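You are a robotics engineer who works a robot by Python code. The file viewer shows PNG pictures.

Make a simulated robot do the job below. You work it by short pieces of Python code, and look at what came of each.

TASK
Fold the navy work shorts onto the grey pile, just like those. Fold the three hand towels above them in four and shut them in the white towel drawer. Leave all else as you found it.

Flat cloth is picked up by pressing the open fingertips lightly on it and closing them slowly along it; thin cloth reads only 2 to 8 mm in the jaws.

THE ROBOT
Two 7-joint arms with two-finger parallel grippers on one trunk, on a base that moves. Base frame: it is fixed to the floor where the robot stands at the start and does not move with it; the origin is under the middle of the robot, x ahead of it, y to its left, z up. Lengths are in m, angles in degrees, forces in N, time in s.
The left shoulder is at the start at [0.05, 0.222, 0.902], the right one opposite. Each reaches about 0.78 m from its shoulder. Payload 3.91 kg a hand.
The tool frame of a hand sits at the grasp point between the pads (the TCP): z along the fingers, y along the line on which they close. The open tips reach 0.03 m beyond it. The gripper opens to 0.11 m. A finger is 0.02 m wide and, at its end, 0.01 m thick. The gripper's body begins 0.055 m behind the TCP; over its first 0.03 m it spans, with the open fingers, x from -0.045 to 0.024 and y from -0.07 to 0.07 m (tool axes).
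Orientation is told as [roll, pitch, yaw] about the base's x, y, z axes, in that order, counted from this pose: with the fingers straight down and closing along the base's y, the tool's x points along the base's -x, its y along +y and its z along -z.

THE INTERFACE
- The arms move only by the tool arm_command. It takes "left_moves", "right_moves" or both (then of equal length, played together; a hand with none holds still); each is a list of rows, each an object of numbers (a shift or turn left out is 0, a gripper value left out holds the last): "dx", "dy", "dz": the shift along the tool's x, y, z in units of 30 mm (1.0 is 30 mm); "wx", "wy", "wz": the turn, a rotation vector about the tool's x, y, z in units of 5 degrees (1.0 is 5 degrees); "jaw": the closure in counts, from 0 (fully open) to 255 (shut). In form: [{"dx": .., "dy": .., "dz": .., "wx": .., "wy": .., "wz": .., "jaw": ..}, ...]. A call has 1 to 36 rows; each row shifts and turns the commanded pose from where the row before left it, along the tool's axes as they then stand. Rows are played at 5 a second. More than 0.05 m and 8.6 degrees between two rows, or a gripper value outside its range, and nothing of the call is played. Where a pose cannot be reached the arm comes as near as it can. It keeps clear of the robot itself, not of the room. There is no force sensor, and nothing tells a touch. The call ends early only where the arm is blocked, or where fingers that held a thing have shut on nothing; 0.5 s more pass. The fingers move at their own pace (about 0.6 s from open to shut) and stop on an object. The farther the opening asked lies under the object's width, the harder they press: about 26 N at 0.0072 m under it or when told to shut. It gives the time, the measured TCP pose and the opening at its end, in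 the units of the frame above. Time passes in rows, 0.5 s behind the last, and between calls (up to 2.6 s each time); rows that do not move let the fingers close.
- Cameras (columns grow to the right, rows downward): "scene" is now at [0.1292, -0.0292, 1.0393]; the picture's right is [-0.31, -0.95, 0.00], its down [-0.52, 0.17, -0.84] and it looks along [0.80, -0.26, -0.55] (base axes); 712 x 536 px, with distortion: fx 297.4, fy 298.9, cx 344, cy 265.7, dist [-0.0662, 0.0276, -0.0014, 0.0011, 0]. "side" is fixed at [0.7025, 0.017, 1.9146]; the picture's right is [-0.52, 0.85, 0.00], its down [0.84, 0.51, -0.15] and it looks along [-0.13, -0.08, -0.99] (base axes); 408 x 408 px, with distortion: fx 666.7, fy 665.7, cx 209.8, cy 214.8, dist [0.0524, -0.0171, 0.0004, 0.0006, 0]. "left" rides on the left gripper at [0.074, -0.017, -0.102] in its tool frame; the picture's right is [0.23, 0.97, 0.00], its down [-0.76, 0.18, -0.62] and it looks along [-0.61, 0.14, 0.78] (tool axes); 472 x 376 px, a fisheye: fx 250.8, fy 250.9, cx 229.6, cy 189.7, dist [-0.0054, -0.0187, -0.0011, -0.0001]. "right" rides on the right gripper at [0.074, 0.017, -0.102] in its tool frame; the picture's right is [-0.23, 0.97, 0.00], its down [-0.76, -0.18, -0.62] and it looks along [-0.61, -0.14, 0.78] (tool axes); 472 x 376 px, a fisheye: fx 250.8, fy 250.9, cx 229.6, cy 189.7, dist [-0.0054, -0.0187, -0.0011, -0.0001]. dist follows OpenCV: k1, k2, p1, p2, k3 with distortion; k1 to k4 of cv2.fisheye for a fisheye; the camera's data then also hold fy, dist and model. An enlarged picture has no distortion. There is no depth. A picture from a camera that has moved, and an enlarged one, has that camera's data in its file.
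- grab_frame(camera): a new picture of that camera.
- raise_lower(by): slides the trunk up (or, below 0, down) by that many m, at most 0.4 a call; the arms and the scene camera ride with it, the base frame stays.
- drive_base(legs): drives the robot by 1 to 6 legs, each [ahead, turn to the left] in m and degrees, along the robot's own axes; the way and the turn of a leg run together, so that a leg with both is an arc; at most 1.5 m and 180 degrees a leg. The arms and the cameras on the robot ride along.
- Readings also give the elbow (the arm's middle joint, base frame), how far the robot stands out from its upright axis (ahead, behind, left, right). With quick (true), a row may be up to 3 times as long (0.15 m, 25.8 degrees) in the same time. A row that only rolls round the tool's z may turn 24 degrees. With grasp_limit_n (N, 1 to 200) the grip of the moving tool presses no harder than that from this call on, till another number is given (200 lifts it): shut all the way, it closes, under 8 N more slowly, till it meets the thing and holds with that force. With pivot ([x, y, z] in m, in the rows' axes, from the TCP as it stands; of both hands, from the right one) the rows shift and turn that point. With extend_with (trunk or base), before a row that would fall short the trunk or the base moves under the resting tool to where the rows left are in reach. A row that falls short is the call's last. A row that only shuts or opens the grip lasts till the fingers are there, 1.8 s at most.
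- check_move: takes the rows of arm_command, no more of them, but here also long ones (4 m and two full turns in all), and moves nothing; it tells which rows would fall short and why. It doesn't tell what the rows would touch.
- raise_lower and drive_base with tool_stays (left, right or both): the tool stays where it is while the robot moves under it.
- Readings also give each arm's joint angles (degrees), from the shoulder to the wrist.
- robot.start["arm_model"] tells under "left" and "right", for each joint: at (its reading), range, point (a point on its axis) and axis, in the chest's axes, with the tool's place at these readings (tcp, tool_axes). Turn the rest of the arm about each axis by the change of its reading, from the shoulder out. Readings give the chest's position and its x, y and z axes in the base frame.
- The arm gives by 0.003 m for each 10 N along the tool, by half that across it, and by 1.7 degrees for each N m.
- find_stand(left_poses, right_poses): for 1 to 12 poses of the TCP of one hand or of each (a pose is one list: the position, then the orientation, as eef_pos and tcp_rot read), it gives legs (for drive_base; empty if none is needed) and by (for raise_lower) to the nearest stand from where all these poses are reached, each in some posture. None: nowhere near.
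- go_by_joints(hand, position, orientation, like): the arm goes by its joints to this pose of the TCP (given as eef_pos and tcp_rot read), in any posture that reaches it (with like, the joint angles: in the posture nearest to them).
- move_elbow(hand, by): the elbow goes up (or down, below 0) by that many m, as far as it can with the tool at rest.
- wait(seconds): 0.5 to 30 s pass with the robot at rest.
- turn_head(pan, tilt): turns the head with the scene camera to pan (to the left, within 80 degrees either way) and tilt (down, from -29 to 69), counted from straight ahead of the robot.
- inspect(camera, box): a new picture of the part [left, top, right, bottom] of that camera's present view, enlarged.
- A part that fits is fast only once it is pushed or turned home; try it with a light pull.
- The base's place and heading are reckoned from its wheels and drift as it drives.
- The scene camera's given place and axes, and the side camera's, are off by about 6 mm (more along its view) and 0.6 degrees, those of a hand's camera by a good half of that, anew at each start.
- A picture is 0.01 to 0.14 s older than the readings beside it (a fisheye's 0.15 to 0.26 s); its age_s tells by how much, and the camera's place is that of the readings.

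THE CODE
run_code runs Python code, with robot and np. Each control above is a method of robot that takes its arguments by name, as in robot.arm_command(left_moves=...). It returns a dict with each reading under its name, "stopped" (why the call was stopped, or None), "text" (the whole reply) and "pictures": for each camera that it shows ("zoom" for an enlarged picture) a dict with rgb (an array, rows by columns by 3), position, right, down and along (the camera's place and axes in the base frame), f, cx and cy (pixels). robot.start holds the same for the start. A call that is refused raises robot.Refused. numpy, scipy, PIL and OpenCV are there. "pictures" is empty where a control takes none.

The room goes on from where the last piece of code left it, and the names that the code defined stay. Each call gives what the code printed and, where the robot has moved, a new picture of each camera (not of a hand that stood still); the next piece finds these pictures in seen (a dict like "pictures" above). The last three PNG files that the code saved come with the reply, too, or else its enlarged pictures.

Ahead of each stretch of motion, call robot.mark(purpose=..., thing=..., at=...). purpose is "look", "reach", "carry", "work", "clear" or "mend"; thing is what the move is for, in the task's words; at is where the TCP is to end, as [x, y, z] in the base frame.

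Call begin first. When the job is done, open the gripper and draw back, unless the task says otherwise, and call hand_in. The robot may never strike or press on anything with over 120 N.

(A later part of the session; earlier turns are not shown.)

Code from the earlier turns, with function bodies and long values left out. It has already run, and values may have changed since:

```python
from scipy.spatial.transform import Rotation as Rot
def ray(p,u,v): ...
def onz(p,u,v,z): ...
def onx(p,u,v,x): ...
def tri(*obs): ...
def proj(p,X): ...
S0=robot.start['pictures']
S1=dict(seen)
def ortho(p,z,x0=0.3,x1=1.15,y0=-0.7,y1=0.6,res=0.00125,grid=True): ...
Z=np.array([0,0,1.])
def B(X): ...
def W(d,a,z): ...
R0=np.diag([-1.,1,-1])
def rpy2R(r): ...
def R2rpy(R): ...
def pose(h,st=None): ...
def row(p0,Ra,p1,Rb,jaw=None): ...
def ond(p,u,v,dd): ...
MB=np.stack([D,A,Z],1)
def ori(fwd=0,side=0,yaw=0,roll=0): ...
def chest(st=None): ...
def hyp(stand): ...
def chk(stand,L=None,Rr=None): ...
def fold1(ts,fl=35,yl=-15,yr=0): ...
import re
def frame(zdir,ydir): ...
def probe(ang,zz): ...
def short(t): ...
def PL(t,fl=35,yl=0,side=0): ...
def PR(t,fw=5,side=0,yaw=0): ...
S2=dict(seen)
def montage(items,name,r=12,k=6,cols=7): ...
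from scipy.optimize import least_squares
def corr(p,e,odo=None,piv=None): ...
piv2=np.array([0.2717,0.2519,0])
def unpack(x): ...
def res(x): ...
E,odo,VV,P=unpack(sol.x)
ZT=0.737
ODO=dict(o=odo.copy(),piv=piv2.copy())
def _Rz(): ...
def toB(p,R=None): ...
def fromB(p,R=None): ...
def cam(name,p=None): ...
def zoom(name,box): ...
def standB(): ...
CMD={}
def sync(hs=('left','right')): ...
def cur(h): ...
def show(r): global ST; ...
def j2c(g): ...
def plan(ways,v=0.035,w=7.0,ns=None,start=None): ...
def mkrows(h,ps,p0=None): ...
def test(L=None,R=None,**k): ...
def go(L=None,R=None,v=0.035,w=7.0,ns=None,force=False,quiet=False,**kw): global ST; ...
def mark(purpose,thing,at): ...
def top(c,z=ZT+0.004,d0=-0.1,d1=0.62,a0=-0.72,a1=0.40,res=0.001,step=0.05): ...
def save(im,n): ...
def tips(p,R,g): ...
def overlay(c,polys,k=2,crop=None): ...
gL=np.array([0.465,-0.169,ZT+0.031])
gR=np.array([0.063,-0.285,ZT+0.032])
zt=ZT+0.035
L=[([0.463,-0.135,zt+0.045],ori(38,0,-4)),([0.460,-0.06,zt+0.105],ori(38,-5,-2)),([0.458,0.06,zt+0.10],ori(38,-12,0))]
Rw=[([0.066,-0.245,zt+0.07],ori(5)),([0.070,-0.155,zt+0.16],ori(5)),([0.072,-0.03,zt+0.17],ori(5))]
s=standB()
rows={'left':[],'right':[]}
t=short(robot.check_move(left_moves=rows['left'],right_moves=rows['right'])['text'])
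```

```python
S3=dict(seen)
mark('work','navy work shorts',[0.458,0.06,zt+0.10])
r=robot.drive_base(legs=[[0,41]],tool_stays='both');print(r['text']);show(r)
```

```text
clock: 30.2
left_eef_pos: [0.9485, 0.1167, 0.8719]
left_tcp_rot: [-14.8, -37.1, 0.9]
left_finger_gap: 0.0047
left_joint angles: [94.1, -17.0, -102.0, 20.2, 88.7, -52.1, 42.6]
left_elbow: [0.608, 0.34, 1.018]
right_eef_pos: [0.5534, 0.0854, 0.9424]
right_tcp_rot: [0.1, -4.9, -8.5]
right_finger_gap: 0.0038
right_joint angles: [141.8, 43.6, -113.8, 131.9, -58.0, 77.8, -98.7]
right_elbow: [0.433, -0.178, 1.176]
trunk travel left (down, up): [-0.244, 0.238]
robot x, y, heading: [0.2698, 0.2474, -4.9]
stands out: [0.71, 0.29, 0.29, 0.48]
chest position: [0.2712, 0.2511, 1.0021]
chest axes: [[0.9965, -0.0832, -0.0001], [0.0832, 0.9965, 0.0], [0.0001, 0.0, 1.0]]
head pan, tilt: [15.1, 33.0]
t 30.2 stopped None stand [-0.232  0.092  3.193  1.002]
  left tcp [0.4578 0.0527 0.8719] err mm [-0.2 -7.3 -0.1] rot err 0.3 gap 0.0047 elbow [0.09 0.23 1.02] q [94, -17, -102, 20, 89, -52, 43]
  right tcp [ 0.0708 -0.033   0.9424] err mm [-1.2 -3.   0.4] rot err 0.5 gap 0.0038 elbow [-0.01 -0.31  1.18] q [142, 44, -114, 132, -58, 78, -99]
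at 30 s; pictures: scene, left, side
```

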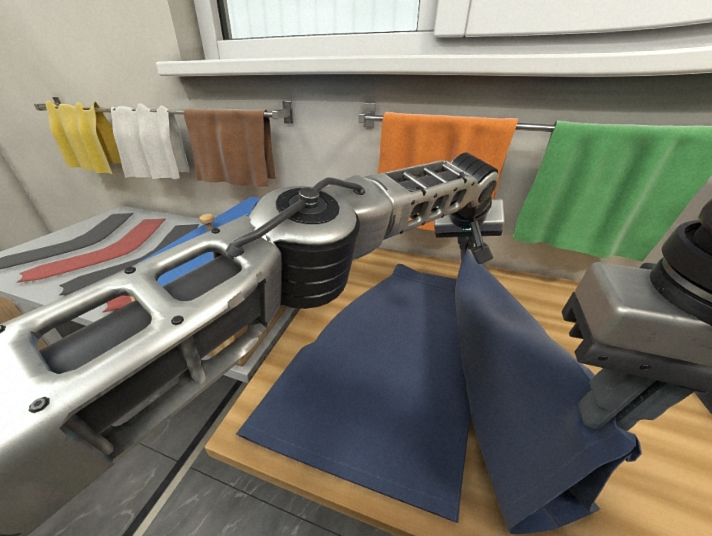

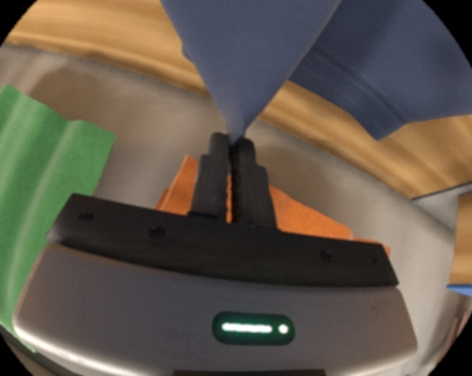

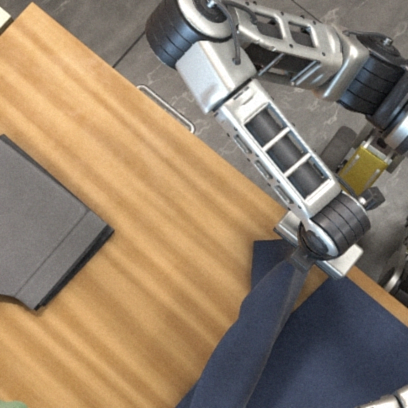

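```python
sync();S4=dict(seen)
LM={n:B(P[n]) for n in P}
c2=corr(S2['scene'],E['scene'],odo,piv2);c2['position']=B(c2['position'])
for k in ('right','down','along'): c2[k]=MB.T@c2[k]
c=cam('scene')
it=[(n,c,*proj(c,LM[n])[0]) for n in ('tabL','hemLo','hemLi','waistL','oTL','oTR')]
print([(i[0],round(i[2],1),round(i[3],1)) for i in it])
montage(it,'m.png',r=14,k=6,cols=6)
save(top(c,a0=-0.3,a1=0.45),'b.png')
```

```text
[('tabL', np.float64(201.3), np.float64(447.9)), ('hemLo', np.float64(232.9), np.float64(435.7)), ('hemLi', np.float64(455.5), np.float64(521.5)), ('waistL', np.float64(395.0), np.float64(262.1)), ('oTL', np.float64(382.7), np.float64(112.1)), ('oTR', np.float64(514.8), np.float64(118.5))]
at 30 s; pictures: m.png, b.png
```

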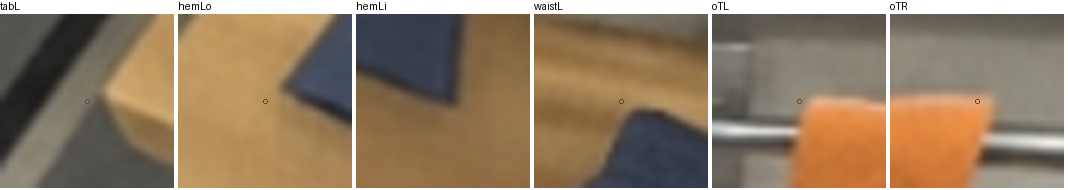

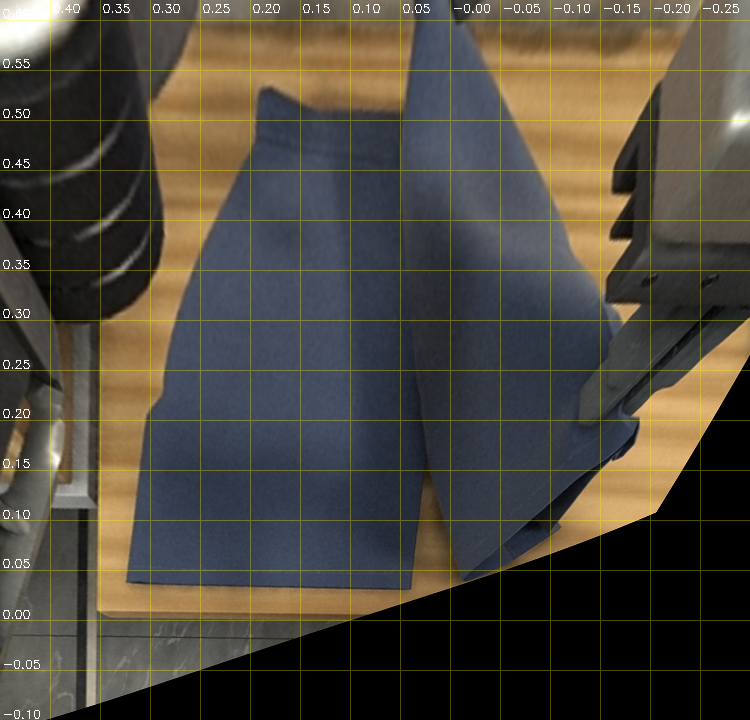

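```python
def loc(obs,p=None):
    p=p or seen['scene'];o0=ODO['o'].copy()
    def f(o):
        ODO['o']=o;c=cam('scene',p)
        return np.concatenate([(proj(c,LM[n])[0]-uv) for n,uv in obs.items()]+[(o-o0)/np.array([.02,.02,.03])])
    s=least_squares(f,o0,loss='soft_l1',x_scale=0.01);e=f(s.x);print('odo',s.x[:2],np.degrees(s.x[2]),'res',e[:-3].round(1),'stand',standB().round(3))
off=dict(tabL=(2.8,-1.5),hemLo=(2.7,-2),hemLi=(2.3,.5),waistL=(2.3,1.5),oTL=(1.7,-.5),oTR=(2.8,-.8))
loc({i[0]:np.array(i[2:])+off[i[0]] for i in it})
for aend,ze in ((0.27,0.008),(0.22,0.06),(0.17,0.09)):
  for sd_ in (0,15):
    L=[([0.462,0.125,zt+0.06],ori(38,-22)),([0.465,0.163,zt+0.008],ori(38,-30))]
    Rw=[([0.07,(aend-0.03)/2+0.02,zt+0.10+ze/3],ori(5,sd_/2)),([0.065,aend,zt+ze],ori(5,sd_))]
    print(aend,sd_,test(L,Rw,v=0.025))
```

```text
odo [0.0002 0.0113] -0.5431592497377616 res [-0.2  0.1 -0.2  0.9 -0.1 -0.6 -0.2 -1.5  1.   0.5  0.2  0.9] stand [-0.233  0.093  3.509  1.002]
0.27 0 (15, 'OK')
0.27 15 (15, 'OK')
0.22 0 (12, 'OK')
0.22 15 (12, 'OK')
0.17 0 (10, 'OK')
0.17 15 (10, 'OK')
at 30 s; pictures: scene, side
```

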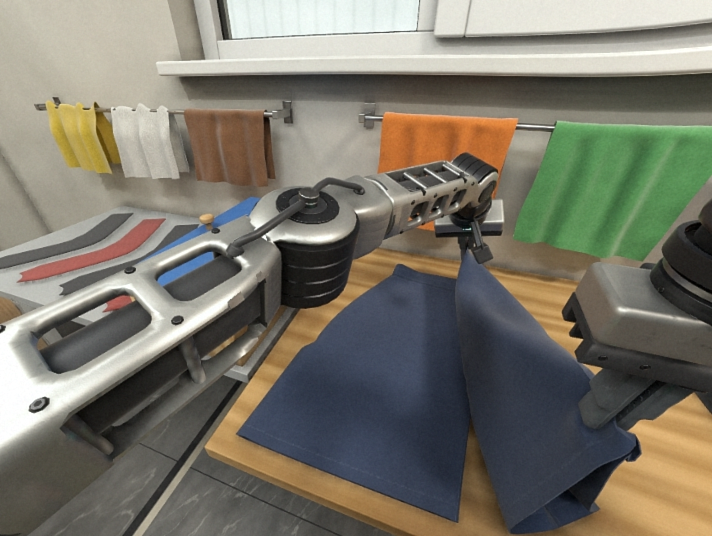

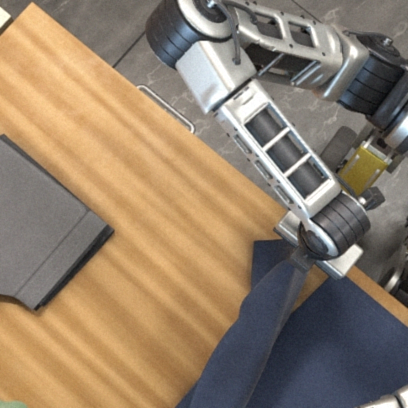

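```python
L=[([0.461,0.11,zt+0.075],ori(38,-20)),([0.465,0.150,zt+0.04],ori(38,-27)),([0.466,0.166,zt+0.015],ori(38,-30))]
Rw=[([0.07,0.10,zt+0.15],ori(5)),([0.066,0.22,zt+0.08],ori(5)),([0.063,0.272,zt+0.018],ori(5))]
mark('work','navy work shorts',[0.466,0.166,zt+0.015])
r=go(L,Rw,v=0.025)
```

```text
t 34.1 stopped None stand [-0.233  0.093  3.509  1.003]
  left tcp [0.4652 0.1669 0.7875] err mm [-0.8  0.9  0.5] rot err 0.2 gap 0.0047 elbow [0.09 0.37 0.96] q [83, 10, -95, 44, 92, -34, 40]
  right tcp [0.0644 0.2716 0.7896] err mm [ 1.4 -0.4 -0.4] rot err 0.5 gap 0.0038 elbow [0.08 0.01 1.1 ] q [113, -21, -112, 87, -69, 64, -77]
at 34 s; pictures: scene, right, left, side
```

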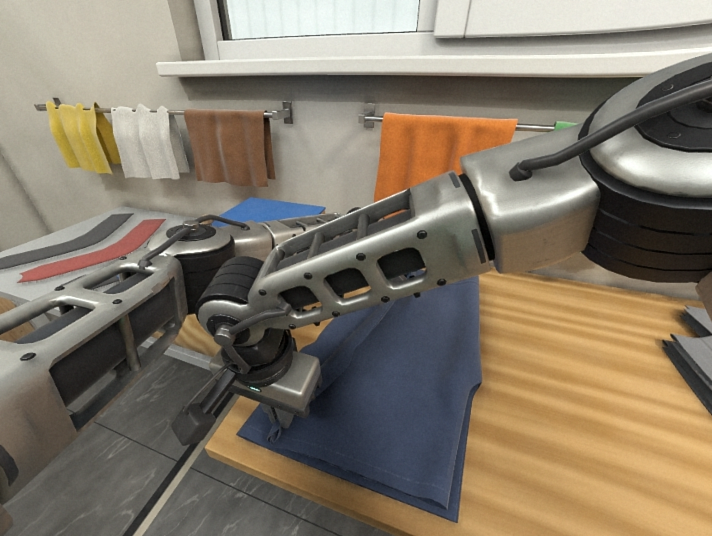

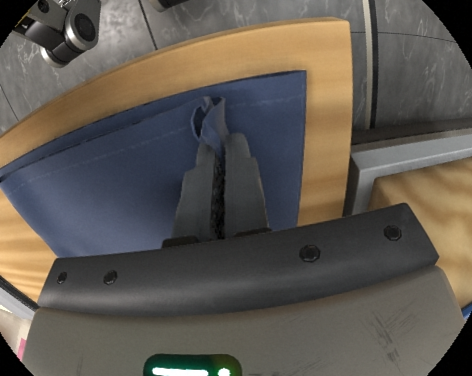

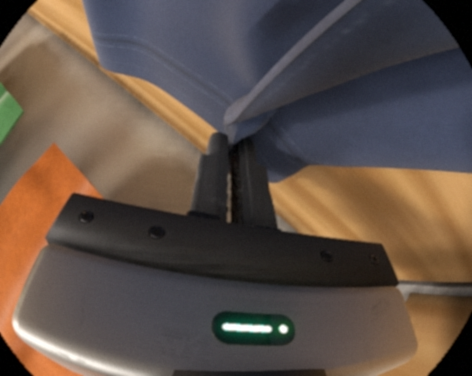

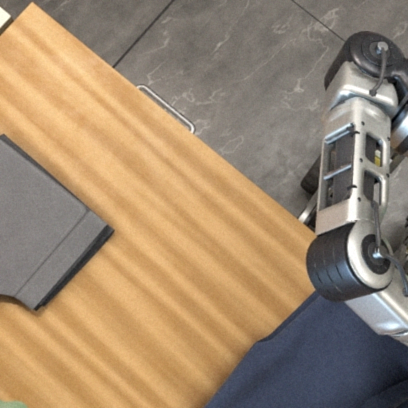

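```python
save(top(cam('scene'),z=ZT+0.008,a0=-0.15,a1=0.42,d0=-0.03),'b.png')
z=zoom('left',[60,0,460,260]);save(z['rgb'],'l.png')
z=zoom('scene',[230,270,500,530]);save(z['rgb'],'s.png')
```

```text
at 34 s; pictures: b.png, l.png, s.png
```

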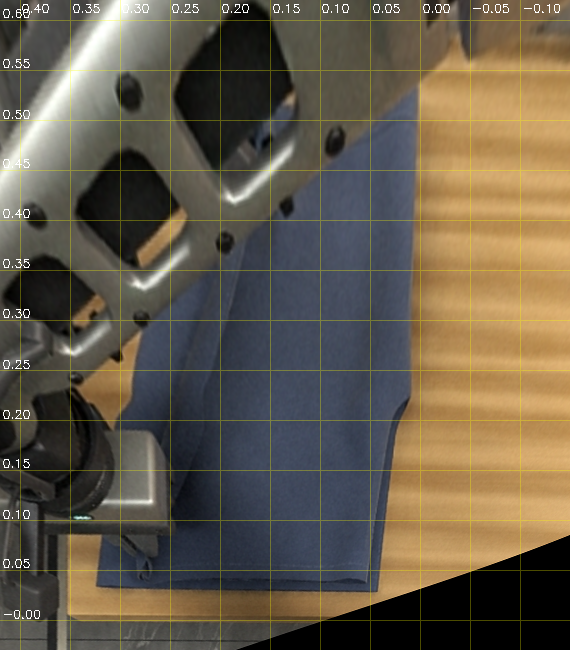

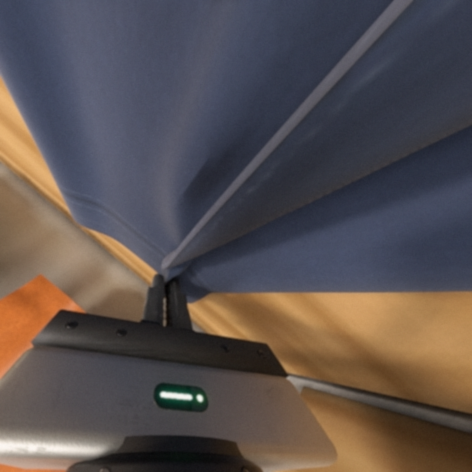

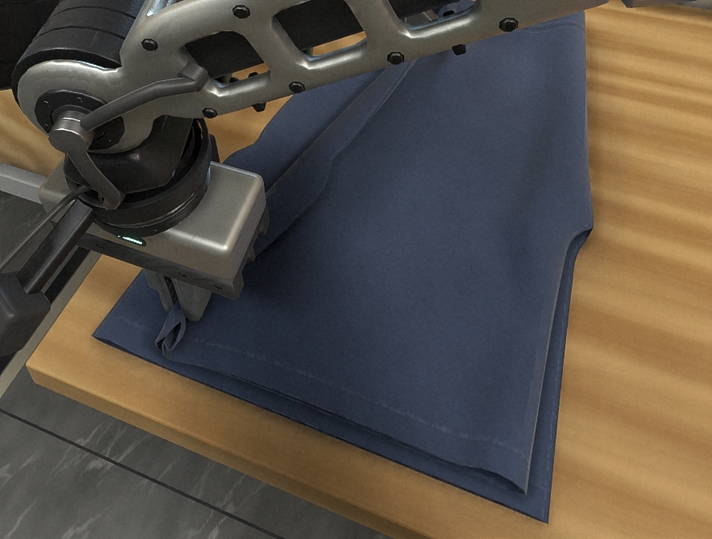

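```python
mark('clear','navy work shorts',[0.466,0.178,0.786])
L=[([0.466,0.178,0.786],ori(38,-8),0.04),(None,)]
Rw=[([0.060,0.290,0.786],ori(5,8),0.04),(None,)]
r=go(L,Rw,ns=[4,1])
z=zoom('scene',[230,270,500,530]);save(z['rgb'],'s.png')
```

```text
Traceback (most recent call last):
  File "code25", line 5, in <module>
    r=go(L,Rw,ns=[4,1])
  File "code14", line 78, in go
    if t!='OK': raise RuntimeError('not in reach (%d rows): %s'%(n,t))
                ^^^^^^^^^^^^^^^^^^^^^^^^^^^^^^^^^^^^^^^^^^^^^^^^^^^^^^
RuntimeError: not in reach (5 rows): left : row 3, 4 (row 3: the arm would meet the other arm; short by 0.003 m and 4.0 degrees; the last pose is in reach with the tru
at 34 s; pictures: scene, side
```

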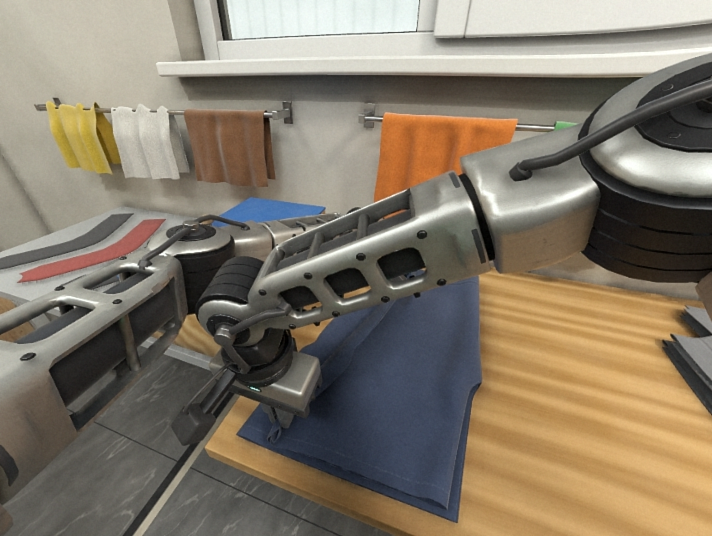

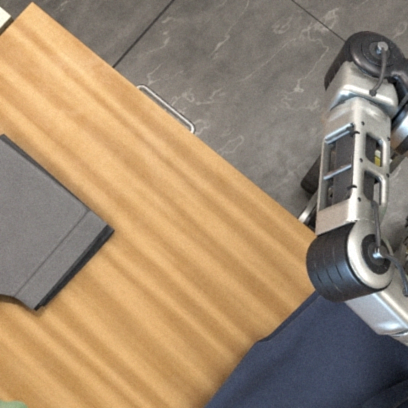

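```python
L=[([0.466,0.183,0.789],ori(38,-22),0.04),(None,)]
Rw=[([0.060,0.286,0.787],ori(5,12),0.04),(None,)]
print(test(L,Rw,ns=[4,1]))
r=go(L,Rw,ns=[4,1])
z=zoom('scene',[230,270,500,530]);save(z['rgb'],'s.png')
```

```text
(5, 'OK')
t 35.5 stopped None stand [-0.233  0.093  3.515  1.003]
  left tcp [0.4659 0.1839 0.7889] err mm [-0.1  0.9 -0.1] rot err 0.2 gap 0.0398 elbow [0.1  0.37 0.97] q [85, 10, -98, 45, 87, -37, 42]
  right tcp [0.0597 0.2859 0.7868] err mm [-0.3 -0.1 -0.2] rot err 0.1 gap 0.0398 elbow [ 0.08 -0.01  1.1 ] q [113, -17, -113, 94, -77, 51, -70]
at 35 s; pictures: scene, right, left, side, s.png
```

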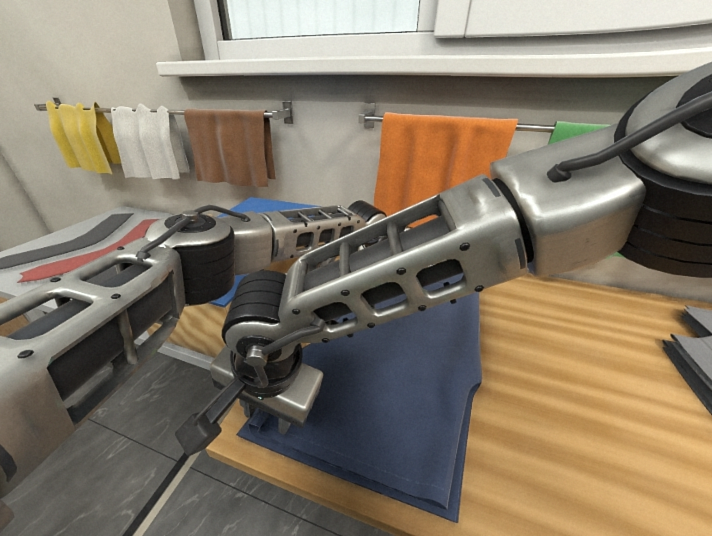

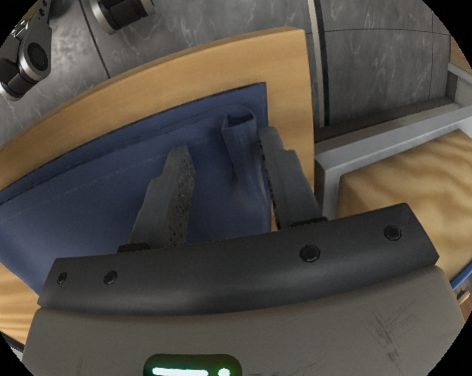

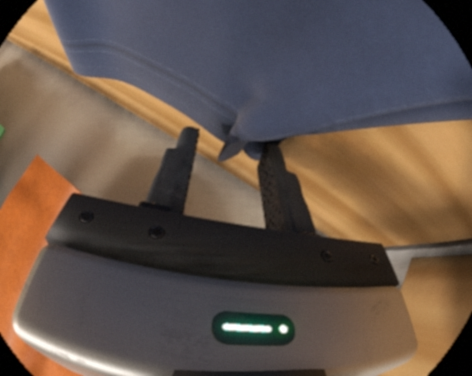

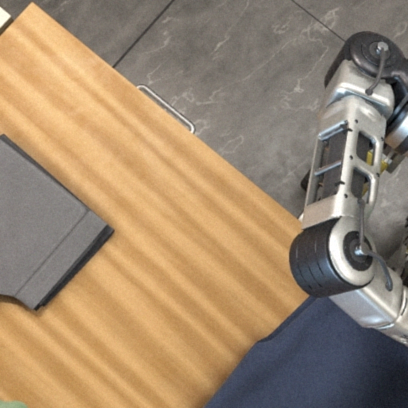

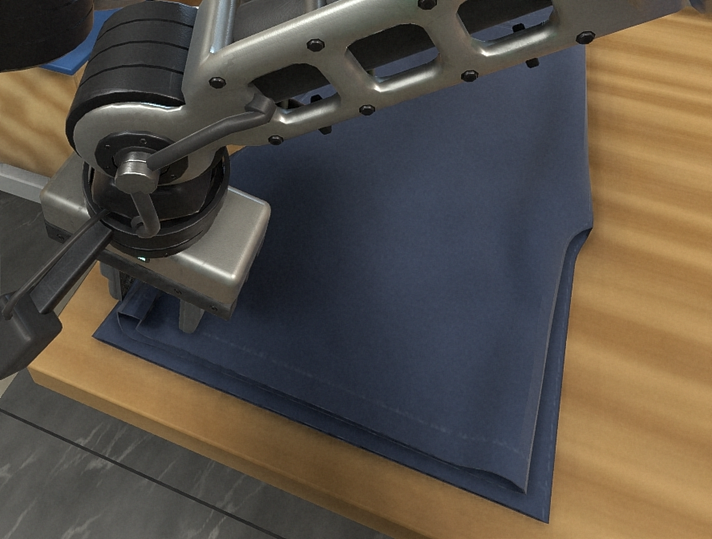

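```python
L=[([0.462,0.196,0.815],ori(38,-20),0.05),([0.43,0.205,0.86],ori(38,-16),0.05),([0.41,0.205,0.87],ori(38,-14),0.05)]
Rw=[([0.060,0.292,0.825],ori(5,14),0.05),([0.14,0.13,0.89],ori(18,12),0.05),([0.30,-0.03,0.89],ori(32,12),0.05)]
mark('reach','navy work shorts',[0.47,0.19,0.78])
r=go(L,Rw)
save(top(cam('scene'),z=ZT+0.008,a0=-0.15,a1=0.42,d0=-0.03),'b.png')
z=zoom('left',[110,0,400,200]);save(z['rgb'],'l.png')
```

```text
t 38.9 stopped None stand [-0.233  0.093  3.509  1.001]
  left tcp [0.4099 0.2048 0.87  ] err mm [-0.1 -0.2  0. ] rot err 0.1 gap 0.0497 elbow [0.08 0.43 1.05] q [101, 22, -105, 72, 80, -48, 60]
  right tcp [ 0.3004 -0.0307  0.8904] err mm [ 0.4 -0.7  0.4] rot err 0.2 gap 0.0499 elbow [ 0.04 -0.3   1.12] q [124, 41, -124, 108, -97, 50, -103]
at 39 s; pictures: scene, right, left, side, b.png, l.png
```

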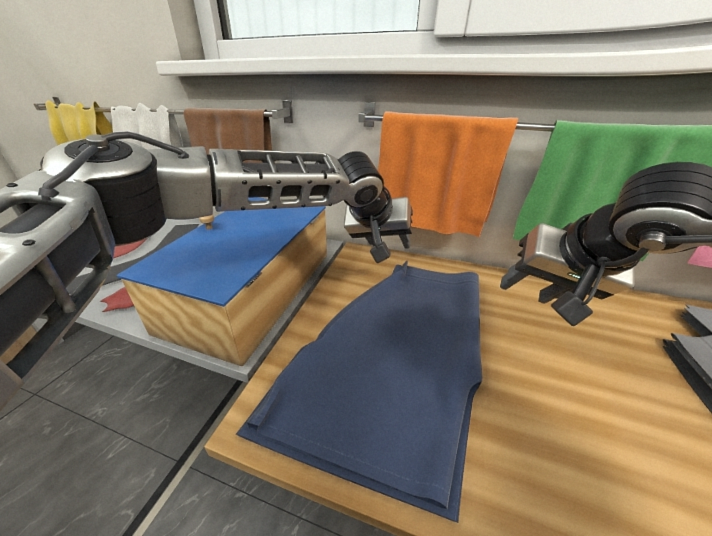

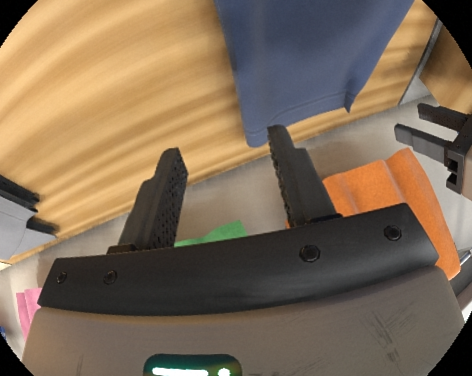

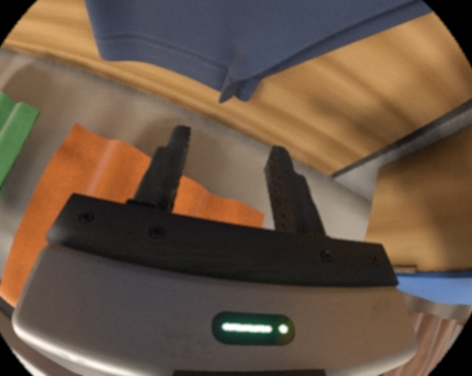

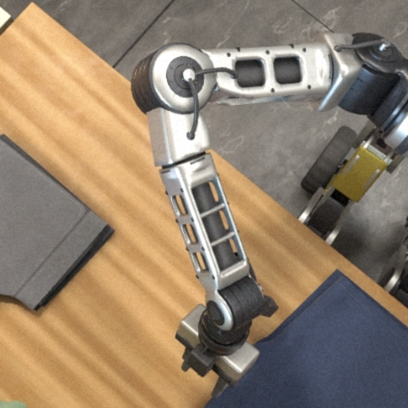

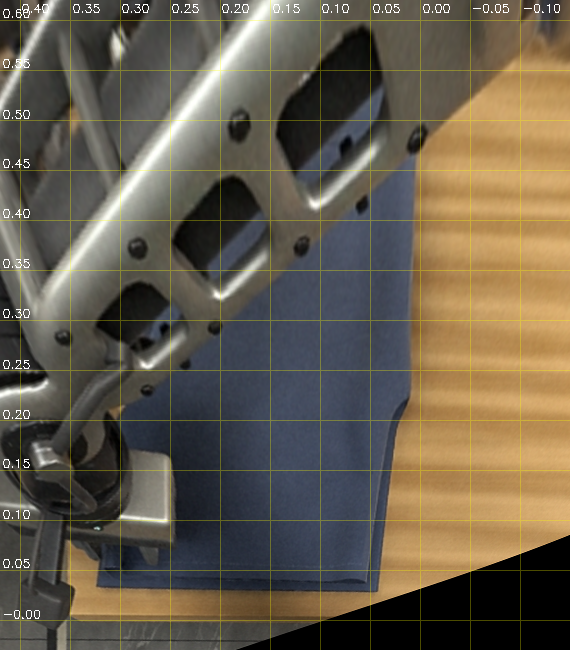

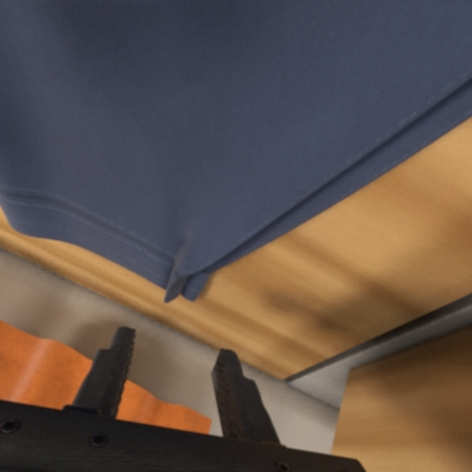

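```python
def snap(n): return cam(n,robot.grab_frame(camera=n)['pictures'][n])
zs=zoom('scene',[370,235,500,315]);save(zs['rgb'],'s.png')
zr=zoom('right',[220,50,390,170])
a=top(zs,z=ZT+0.010,a0=-0.05,a1=0.27,d0=0.38,d1=0.58,res=0.0005,step=0.02)
b=top(zr,z=ZT+0.010,a0=-0.05,a1=0.27,d0=0.38,d1=0.58,res=0.0005,step=0.02)
c_=top(snap('left'),z=ZT+0.010,a0=-0.05,a1=0.27,d0=0.38,d1=0.58,res=0.0005,step=0.02)
save(np.vstack([a,b,c_]),'b.png')
z=zoom('scene',[220,370,320,450]);save(z['rgb'],'h.png')
```

```text
at 39 s; pictures: s.png, b.png, h.png
```

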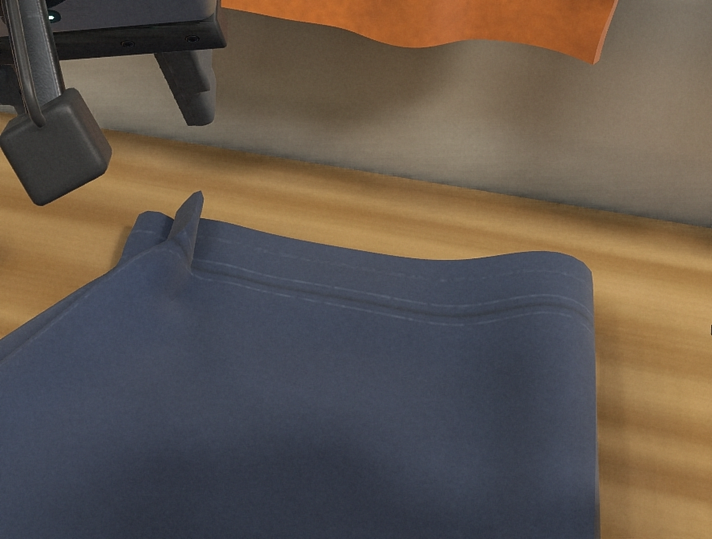

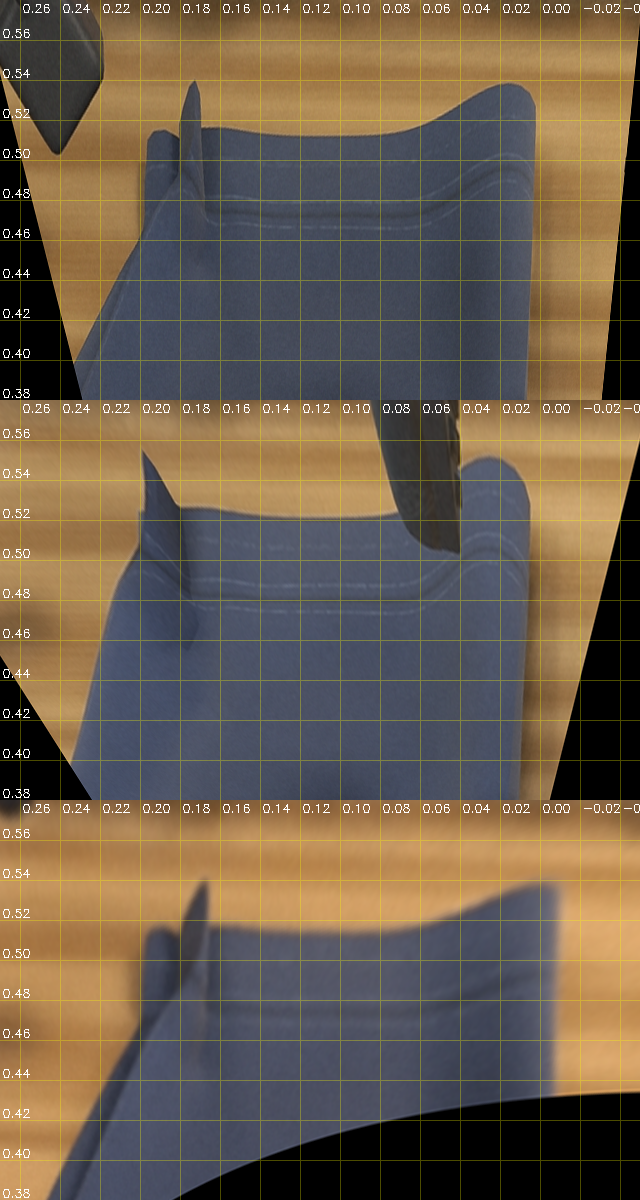

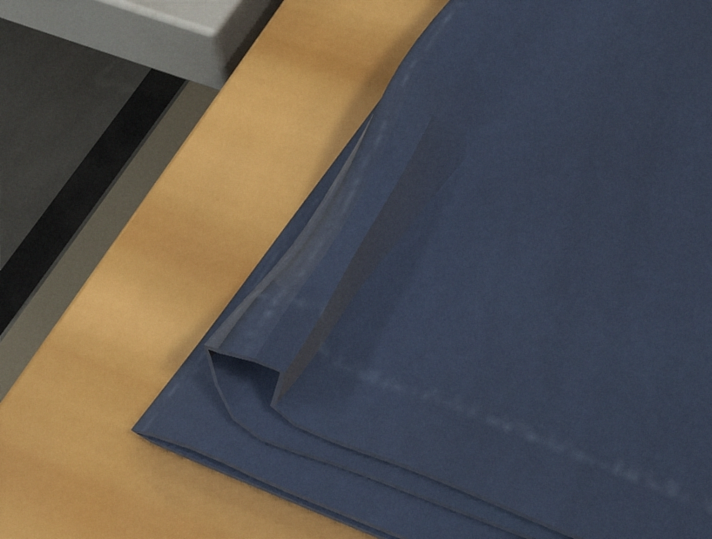

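```python
c0,Rc=chest()
def rel(x,y,z): return c0+Rc@np.array([x,y,0])+Z*(z-c0[2])
for x in (0.13,0.17,0.21,0.25):
    Q=Rc@Rot.from_euler('z',90,degrees=True).as_matrix()@Rot.from_euler('x',-20,degrees=True).as_matrix()@R0
    Q=Rc@Rot.from_euler('y',25,degrees=True).as_matrix()@Rot.from_euler('z',60,degrees=True).as_matrix()@R0
    p,R=CMD['right'];q0=rel(0.33,-0.2,0.8);q1=rel(x+0.02,-0.11,0.72);q2=rel(x+0.02,-0.11,0.42)
    t=robot.check_move(right_moves=[row(p,R,q0,Q),row(q0,Q,q1,Q),row(q1,Q,q2,Q)])['text']
    m=re.search(r'row ([\d, ]+) \(row (\d): (.*?); short by ([\d.]+) m',t)
    print(x,(m.group(1),m.group(3)[:32],round(0.42+float(m.group(4))-0.03,3)) if m else t[:40])
sdc=snap('side')
for zz in (0.4,0.45,0.5,0.55): print(zz,onz(sdc,300,219,zz),onz(sdc,332,246,zz))
print(standB())
```

```text
0.13 ('1, 3', 'joint 6, 7 at its end (1 is at t', 0.395)
0.17 ('1, 3', 'joint 6, 7 at its end (1 is at t', 0.395)
0.21 ('1, 3', 'joint 6, 7 at its end (1 is at t', 0.395)
0.25 ('1, 3', 'joint 6, 7 at its end (1 is at t', 0.395)
0.4 [-0.0631 -0.0567  0.4   ] [-0.0611  0.0378  0.4   ]
0.45 [-0.0534 -0.0576  0.45  ] [-0.0515  0.0338  0.45  ]
0.5 [-0.0436 -0.0584  0.5   ] [-0.0418  0.0298  0.5   ]
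0.55 [-0.0339 -0.0592  0.55  ] [-0.0321  0.0259  0.55  ]
[-0.2329  0.0929  3.5091  1.0012]
at 39 s; pictures: scene, side
```

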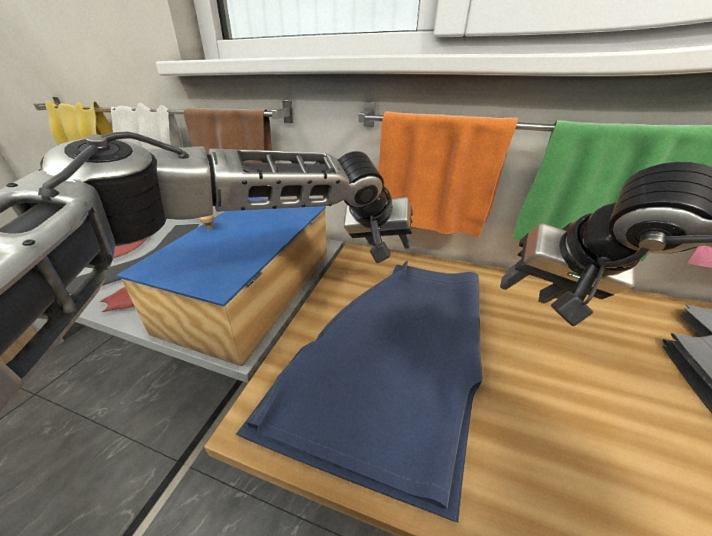

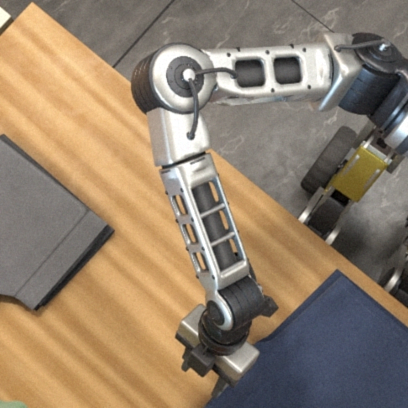

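```python
def Bcam(p,name='scene',o=None,piv=piv2):
    q=corr(p,E[name],o,piv);q['position']=B(q['position'])
    for k in ('right','down','along'): q[k]=MB.T@q[k]
    return q
cA=Bcam(S0['scene']);cB=Bcam(S1['scene']);cC=Bcam(S2['scene'],o=odo);cD=snap('scene')
def line_dz(*obs):
    Aa=[];bb=[]
    for c,u,v in obs:
        o,d=ray(c,u,v);n=np.array([-d[2],d[0]]);n/=np.linalg.norm(n);Aa.append(n);bb.append(n@o[[0,2]])
    return np.linalg.lstsq(np.array(Aa),np.array(bb),rcond=None)[0]
for c,u in ((cA,300),(cB,560),(cC,150),(cD,400)):
    col=c['rgb'][:130,u].mean(1);g=np.diff(col);i=np.argsort(-np.abs(g))[:8];print(u,sorted((int(j),int(g[j])) for j in i))
def drape(yaw,spl=14,fw=50,dR=0.24,span=0.138,ah=-0.32):
    pts=[(ah+0.02,1.25),(ah-0.02,1.21),(ah-0.14,1.11),(ah-0.265,0.99),(ah-0.17,0.96),(ah-0.07,0.88),(ah-0.025,0.80)]
    Ry=Rot.from_euler('z',yaw,degrees=True).as_matrix()
    return [([dR+span,a,z],Ry@ori(fw,-spl,-5)) for a,z in pts],[([dR,a,z],Ry@ori(fw,spl,5)) for a,z in pts]
gL=np.array([0.475,0.181,0.772]);gR=np.array([0.475,0.017,0.772])
for spl,yw in ((12,5),(15,8),(15,15)):
    print(spl,yw,test([(gL+[0,0,0.04],ori(38,-spl,-yw)),(gL,),(gL+[0,-0.012,0],),([0.40,0.169,0.95],),([0.25,0.169,1.1],ori(50,-spl,-yw))],[(gR+[0,0,0.04],ori(38,spl,yw)),(gR,),(gR+[0,0.008,0],),([0.40,0.025,0.95],),([0.25,0.025,1.1],ori(50,spl,yw))]))
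for st in [(-0.25,-0.2,-35,1.12),(-0.25,-0.25,-30,1.12),(-0.25,-0.15,-40,1.12)]:
    for yaw in (-45,-65):
        print(st,yaw,short(chk(st,*drape(yaw))))
```

```text
300 [(6, 85), (7, 42), (20, -45), (21, -43), (26, -49), (57, 34), (127, 31), (128, -36)]
560 [(58, -47), (59, -45), (61, -56), (70, 106), (83, -47), (84, -34), (88, -74), (119, 33)]
150 [(27, -30), (52, 45), (70, -24), (71, -37), (72, -34), (74, -43), (75, -26), (118, 55)]
400 [(29, -69), (30, -49), (31, 116), (69, -28), (70, -39), (71, -22), (73, -62), (112, 37)]
12 5 (22, 'OK')
15 8 (22, 'OK')
15 15 (22, 'OK')
(-0.25, -0.2, -35, 1.12) -45 right : row 1 (row 1: the arm would meet the robot's body; short by 0.015 m and 1.0 degrees
(-0.25, -0.2, -35, 1.12) -65 right : row 1, 2, 3, 7 (row 1: the arm would meet the robot's body; short by 0.069 m and 6.0 degrees; the last pose is in reach wi
(-0.25, -0.25, -30, 1.12) -45 right : row 1, 2 (row 1: the arm would meet the robot's body; short by 0.03 m and 2.0 degrees
(-0.25, -0.25, -30, 1.12) -65 right : row 1, 2, 3, 7 (row 1: the arm would meet the robot's body; short by 0.082 m and 7.0 degrees
(-0.25, -0.15, -40, 1.12) -45 OK
(-0.25, -0.15, -40, 1.12) -65 left : row 4 (row 4: the arm is stretched; short by 0.022 m and 0.0 degrees ; right : row 1, 2, 3, 7 (row 1: the arm would meet the robot's body; short by 0.06 m and 4.0 degrees; the last pose is in reach wit
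at 39 s; pictures: scene, side
```

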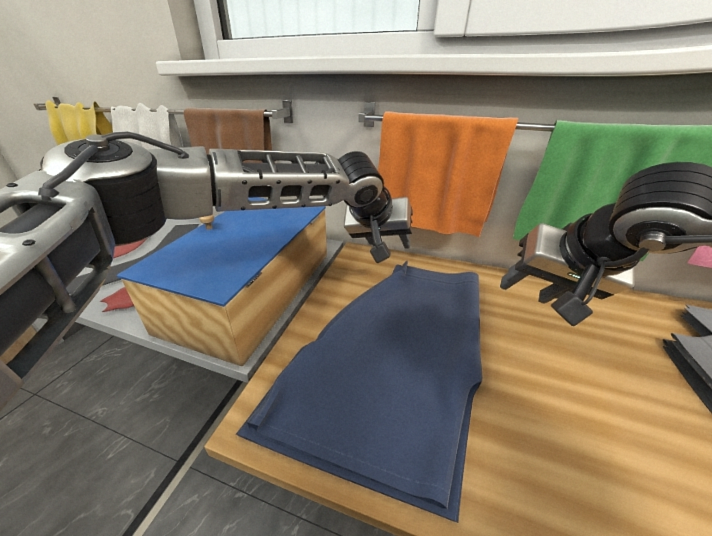

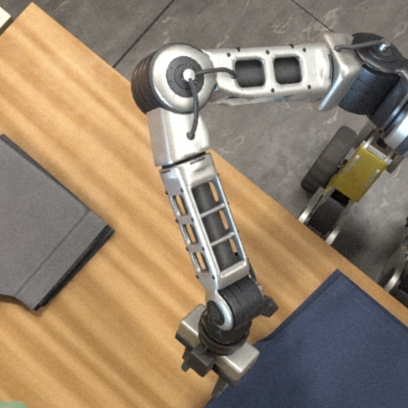

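```python
print('sill lower front edge',line_dz((cA,300,21),(cB,560,83.5),(cC,150,71.5),(cD,400,70.3)))
RL=ori(38,-13,-4);RR=ori(38,13,4)
def at_tips(pt,R): return np.array(pt)-R[:,2]*0.03
def low(p,R,g): return [round(float(t[:,2].min()),4) for t in tips(p,R,g)]
gL=at_tips([0.492,0.176,0.749],RL);gR=at_tips([0.492,0.022,0.749],RR)
print(gL,gR,low(gL,RL,0.05),low(gR,RR,0.05),[t.mean(0) for t in tips(gL,RL,0.05)],[t.mean(0) for t in tips(gR,RR,0.05)])
mark('reach','navy work shorts',gL)
r=go([(gL+[-0.005,0,0.035],RL,0.05)],[(gR+[-0.005,0,0.035],RR,0.05)])
ims=[]
for h,g,R in (('left',gL,RL),('right',gR,RR)):
    p,Q=toB(*pose(h))
    ims.append(overlay(snap(h),[(t,(255,0,0)) for t in tips(p,Q,0.05)]+[(t,(0,255,0)) for t in tips(g,R,0.05)],k=4,crop=(120,50,350,190)))
save(np.vstack(ims),'o.png')
```

```text
sill lower front edge [0.5474 1.1518]
[0.4736 0.1826 0.7717] [0.4736 0.0154 0.7717] [0.7497, 0.7362] [0.7362, 0.7497] [array([0.4899, 0.1468, 0.7557]), array([0.4941, 0.2052, 0.7423])] [array([ 0.4941, -0.0072,  0.7423]), array([0.4899, 0.0512, 0.7557])]
t 40.6 stopped None stand [-0.233  0.093  3.509  1.002]
  left tcp [0.4688 0.1826 0.8062] err mm [ 0.3 -0.  -0.5] rot err 0.1 gap 0.0497 elbow [0.1  0.36 0.99] q [89, 8, -102, 43, 87, -41, 38]
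  right tcp [0.4681 0.0151 0.8064] err mm [-0.5 -0.3 -0.3] rot err 0.1 gap 0.0499 elbow [ 0.12 -0.18  1.03] q [97, 18, -118, 58, -91, 35, -128]
at 41 s; pictures: scene, right, left, side, o.png
```

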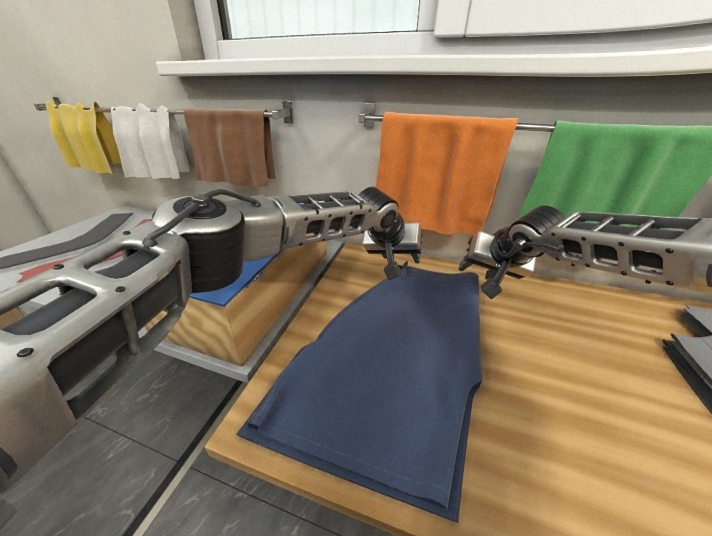

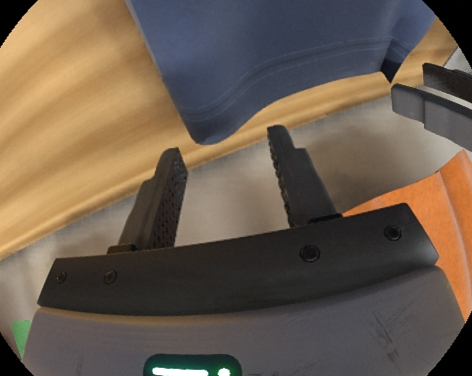

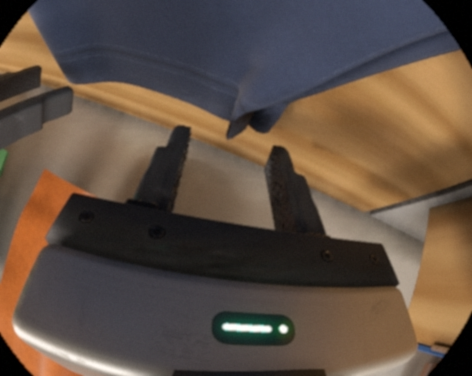

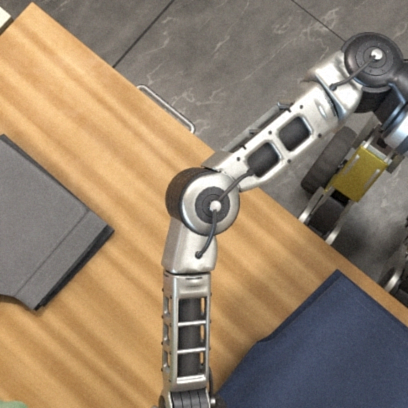

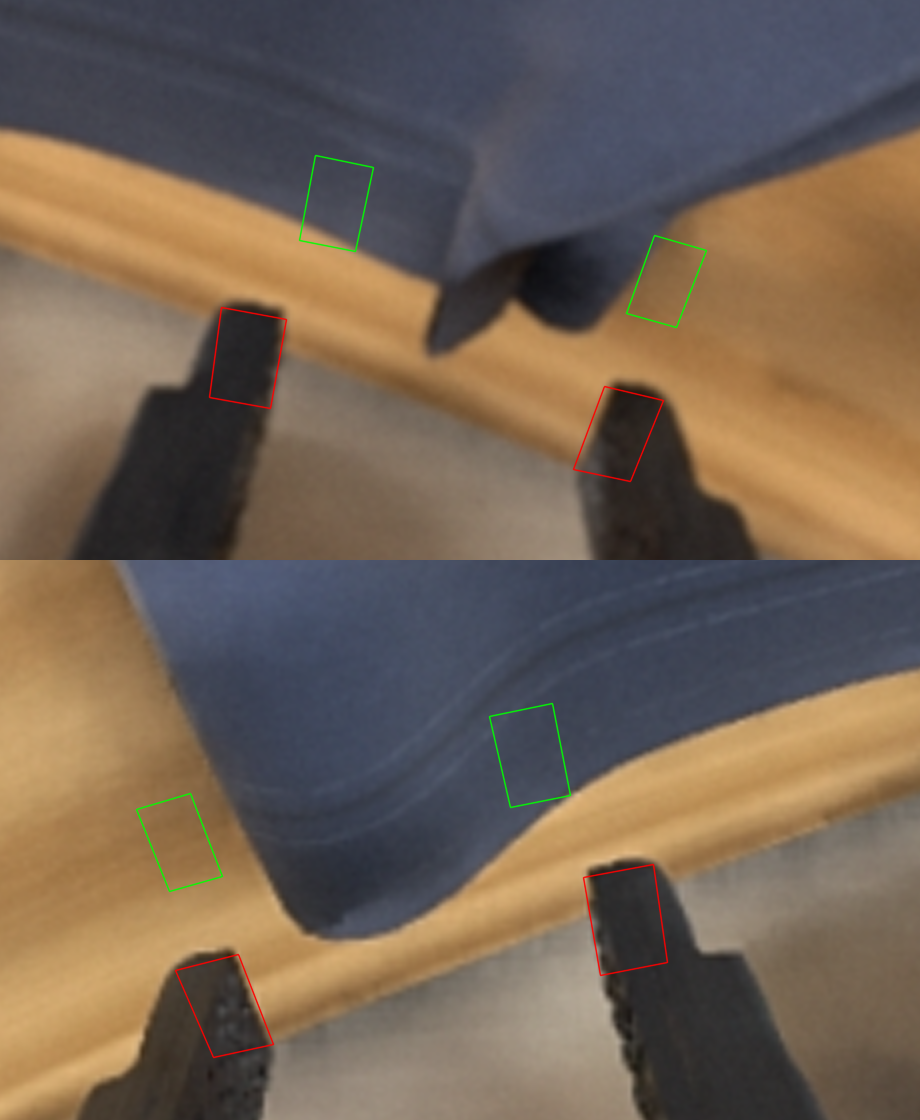

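```python
gL=gL+[0,0.002,0];gR=gR+[0,0.002,0]
r=go([(gL+[0,0,0.014],),(gL,)],[(gR+[0,0,0.014],),(gR,)],ns=[2,3])
```

```text
t 41.8 stopped None stand [-0.234  0.093  3.515  1.002]
  left tcp [0.4738 0.1851 0.7758] err mm [0.3 0.5 4.1] rot err 0.3 gap 0.0497 elbow [0.1  0.34 0.97] q [85, 5, -101, 37, 87, -39, 34]
  right tcp [0.473  0.0174 0.7756] err mm [-0.6  0.   3.9] rot err 0.5 gap 0.0497 elbow [ 0.13 -0.17  1.01] q [93, 16, -118, 53, -92, 33, -129]
at 42 s; pictures: scene, right, left, side
```

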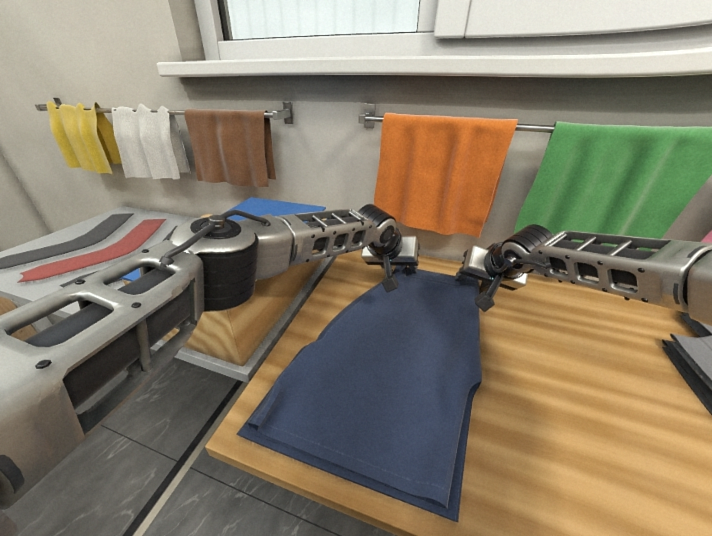

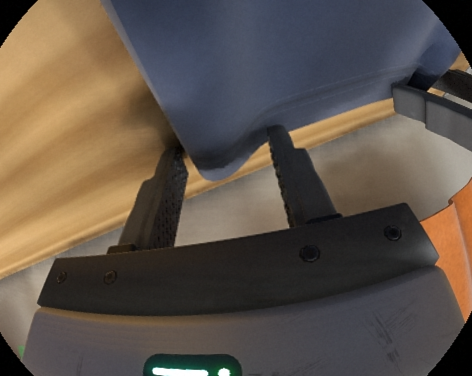

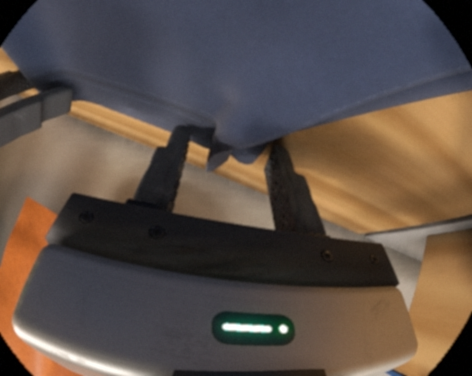

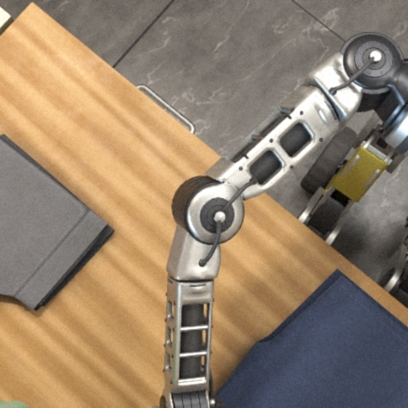

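```python
ZT=0.740
def seat(d,a,R,g,zlow):
    """TCP for which the fingertips' middle is at (d,a) and their lowest edge at zlow"""
    p=at_tips([d,a,0.75],R);p[2]+=zlow-min(t[:,2].min() for t in tips(p,R,g));return p
RL2=ori(38,-6,-6);RR2=ori(38,6,6)
L=[(seat(0.491,0.177,RL2,0.046,0.7378),RL2,0.046),(seat(0.491,0.165,RL2,0.016,0.7385),RL2,0.016),(seat(0.491,0.163,RL2,0,0.7395),RL2,0.0),(None,)]
Rw=[(seat(0.491,0.025,RR2,0.046,0.7378),RR2,0.046),(seat(0.491,0.031,RR2,0.016,0.7385),RR2,0.016),(seat(0.491,0.032,RR2,0,0.7395),RR2,0.0),(None,)]
print(test(L,Rw,ns=[2,6,1,2]))
mark('reach','navy work shorts',L[2][0])
r=go(L,Rw,ns=[2,6,1,2])
save(np.hstack([zoom('left',[160,70,310,200])['rgb'],zoom('right',[150,70,300,200])['rgb']]),'o.png')
```

```text
(11, 'OK')
t 44.0 stopped None stand [-0.234  0.093  3.515  1.002]
  left tcp [0.4729 0.1667 0.7737] err mm [ 0.2 -0.7  4.9] rot err 0.4 gap 0.0113 elbow [0.1  0.32 0.97] q [85, 0, -103, 33, 84, -42, 33]
  right tcp [0.4716 0.0313 0.7739] err mm [-1.1  3.7  5.1] rot err 0.8 gap 0.0068 elbow [ 0.13 -0.15  1.01] q [94, 12, -120, 51, -94, 36, -130]
at 44 s; pictures: scene, right, left, side, o.png
```

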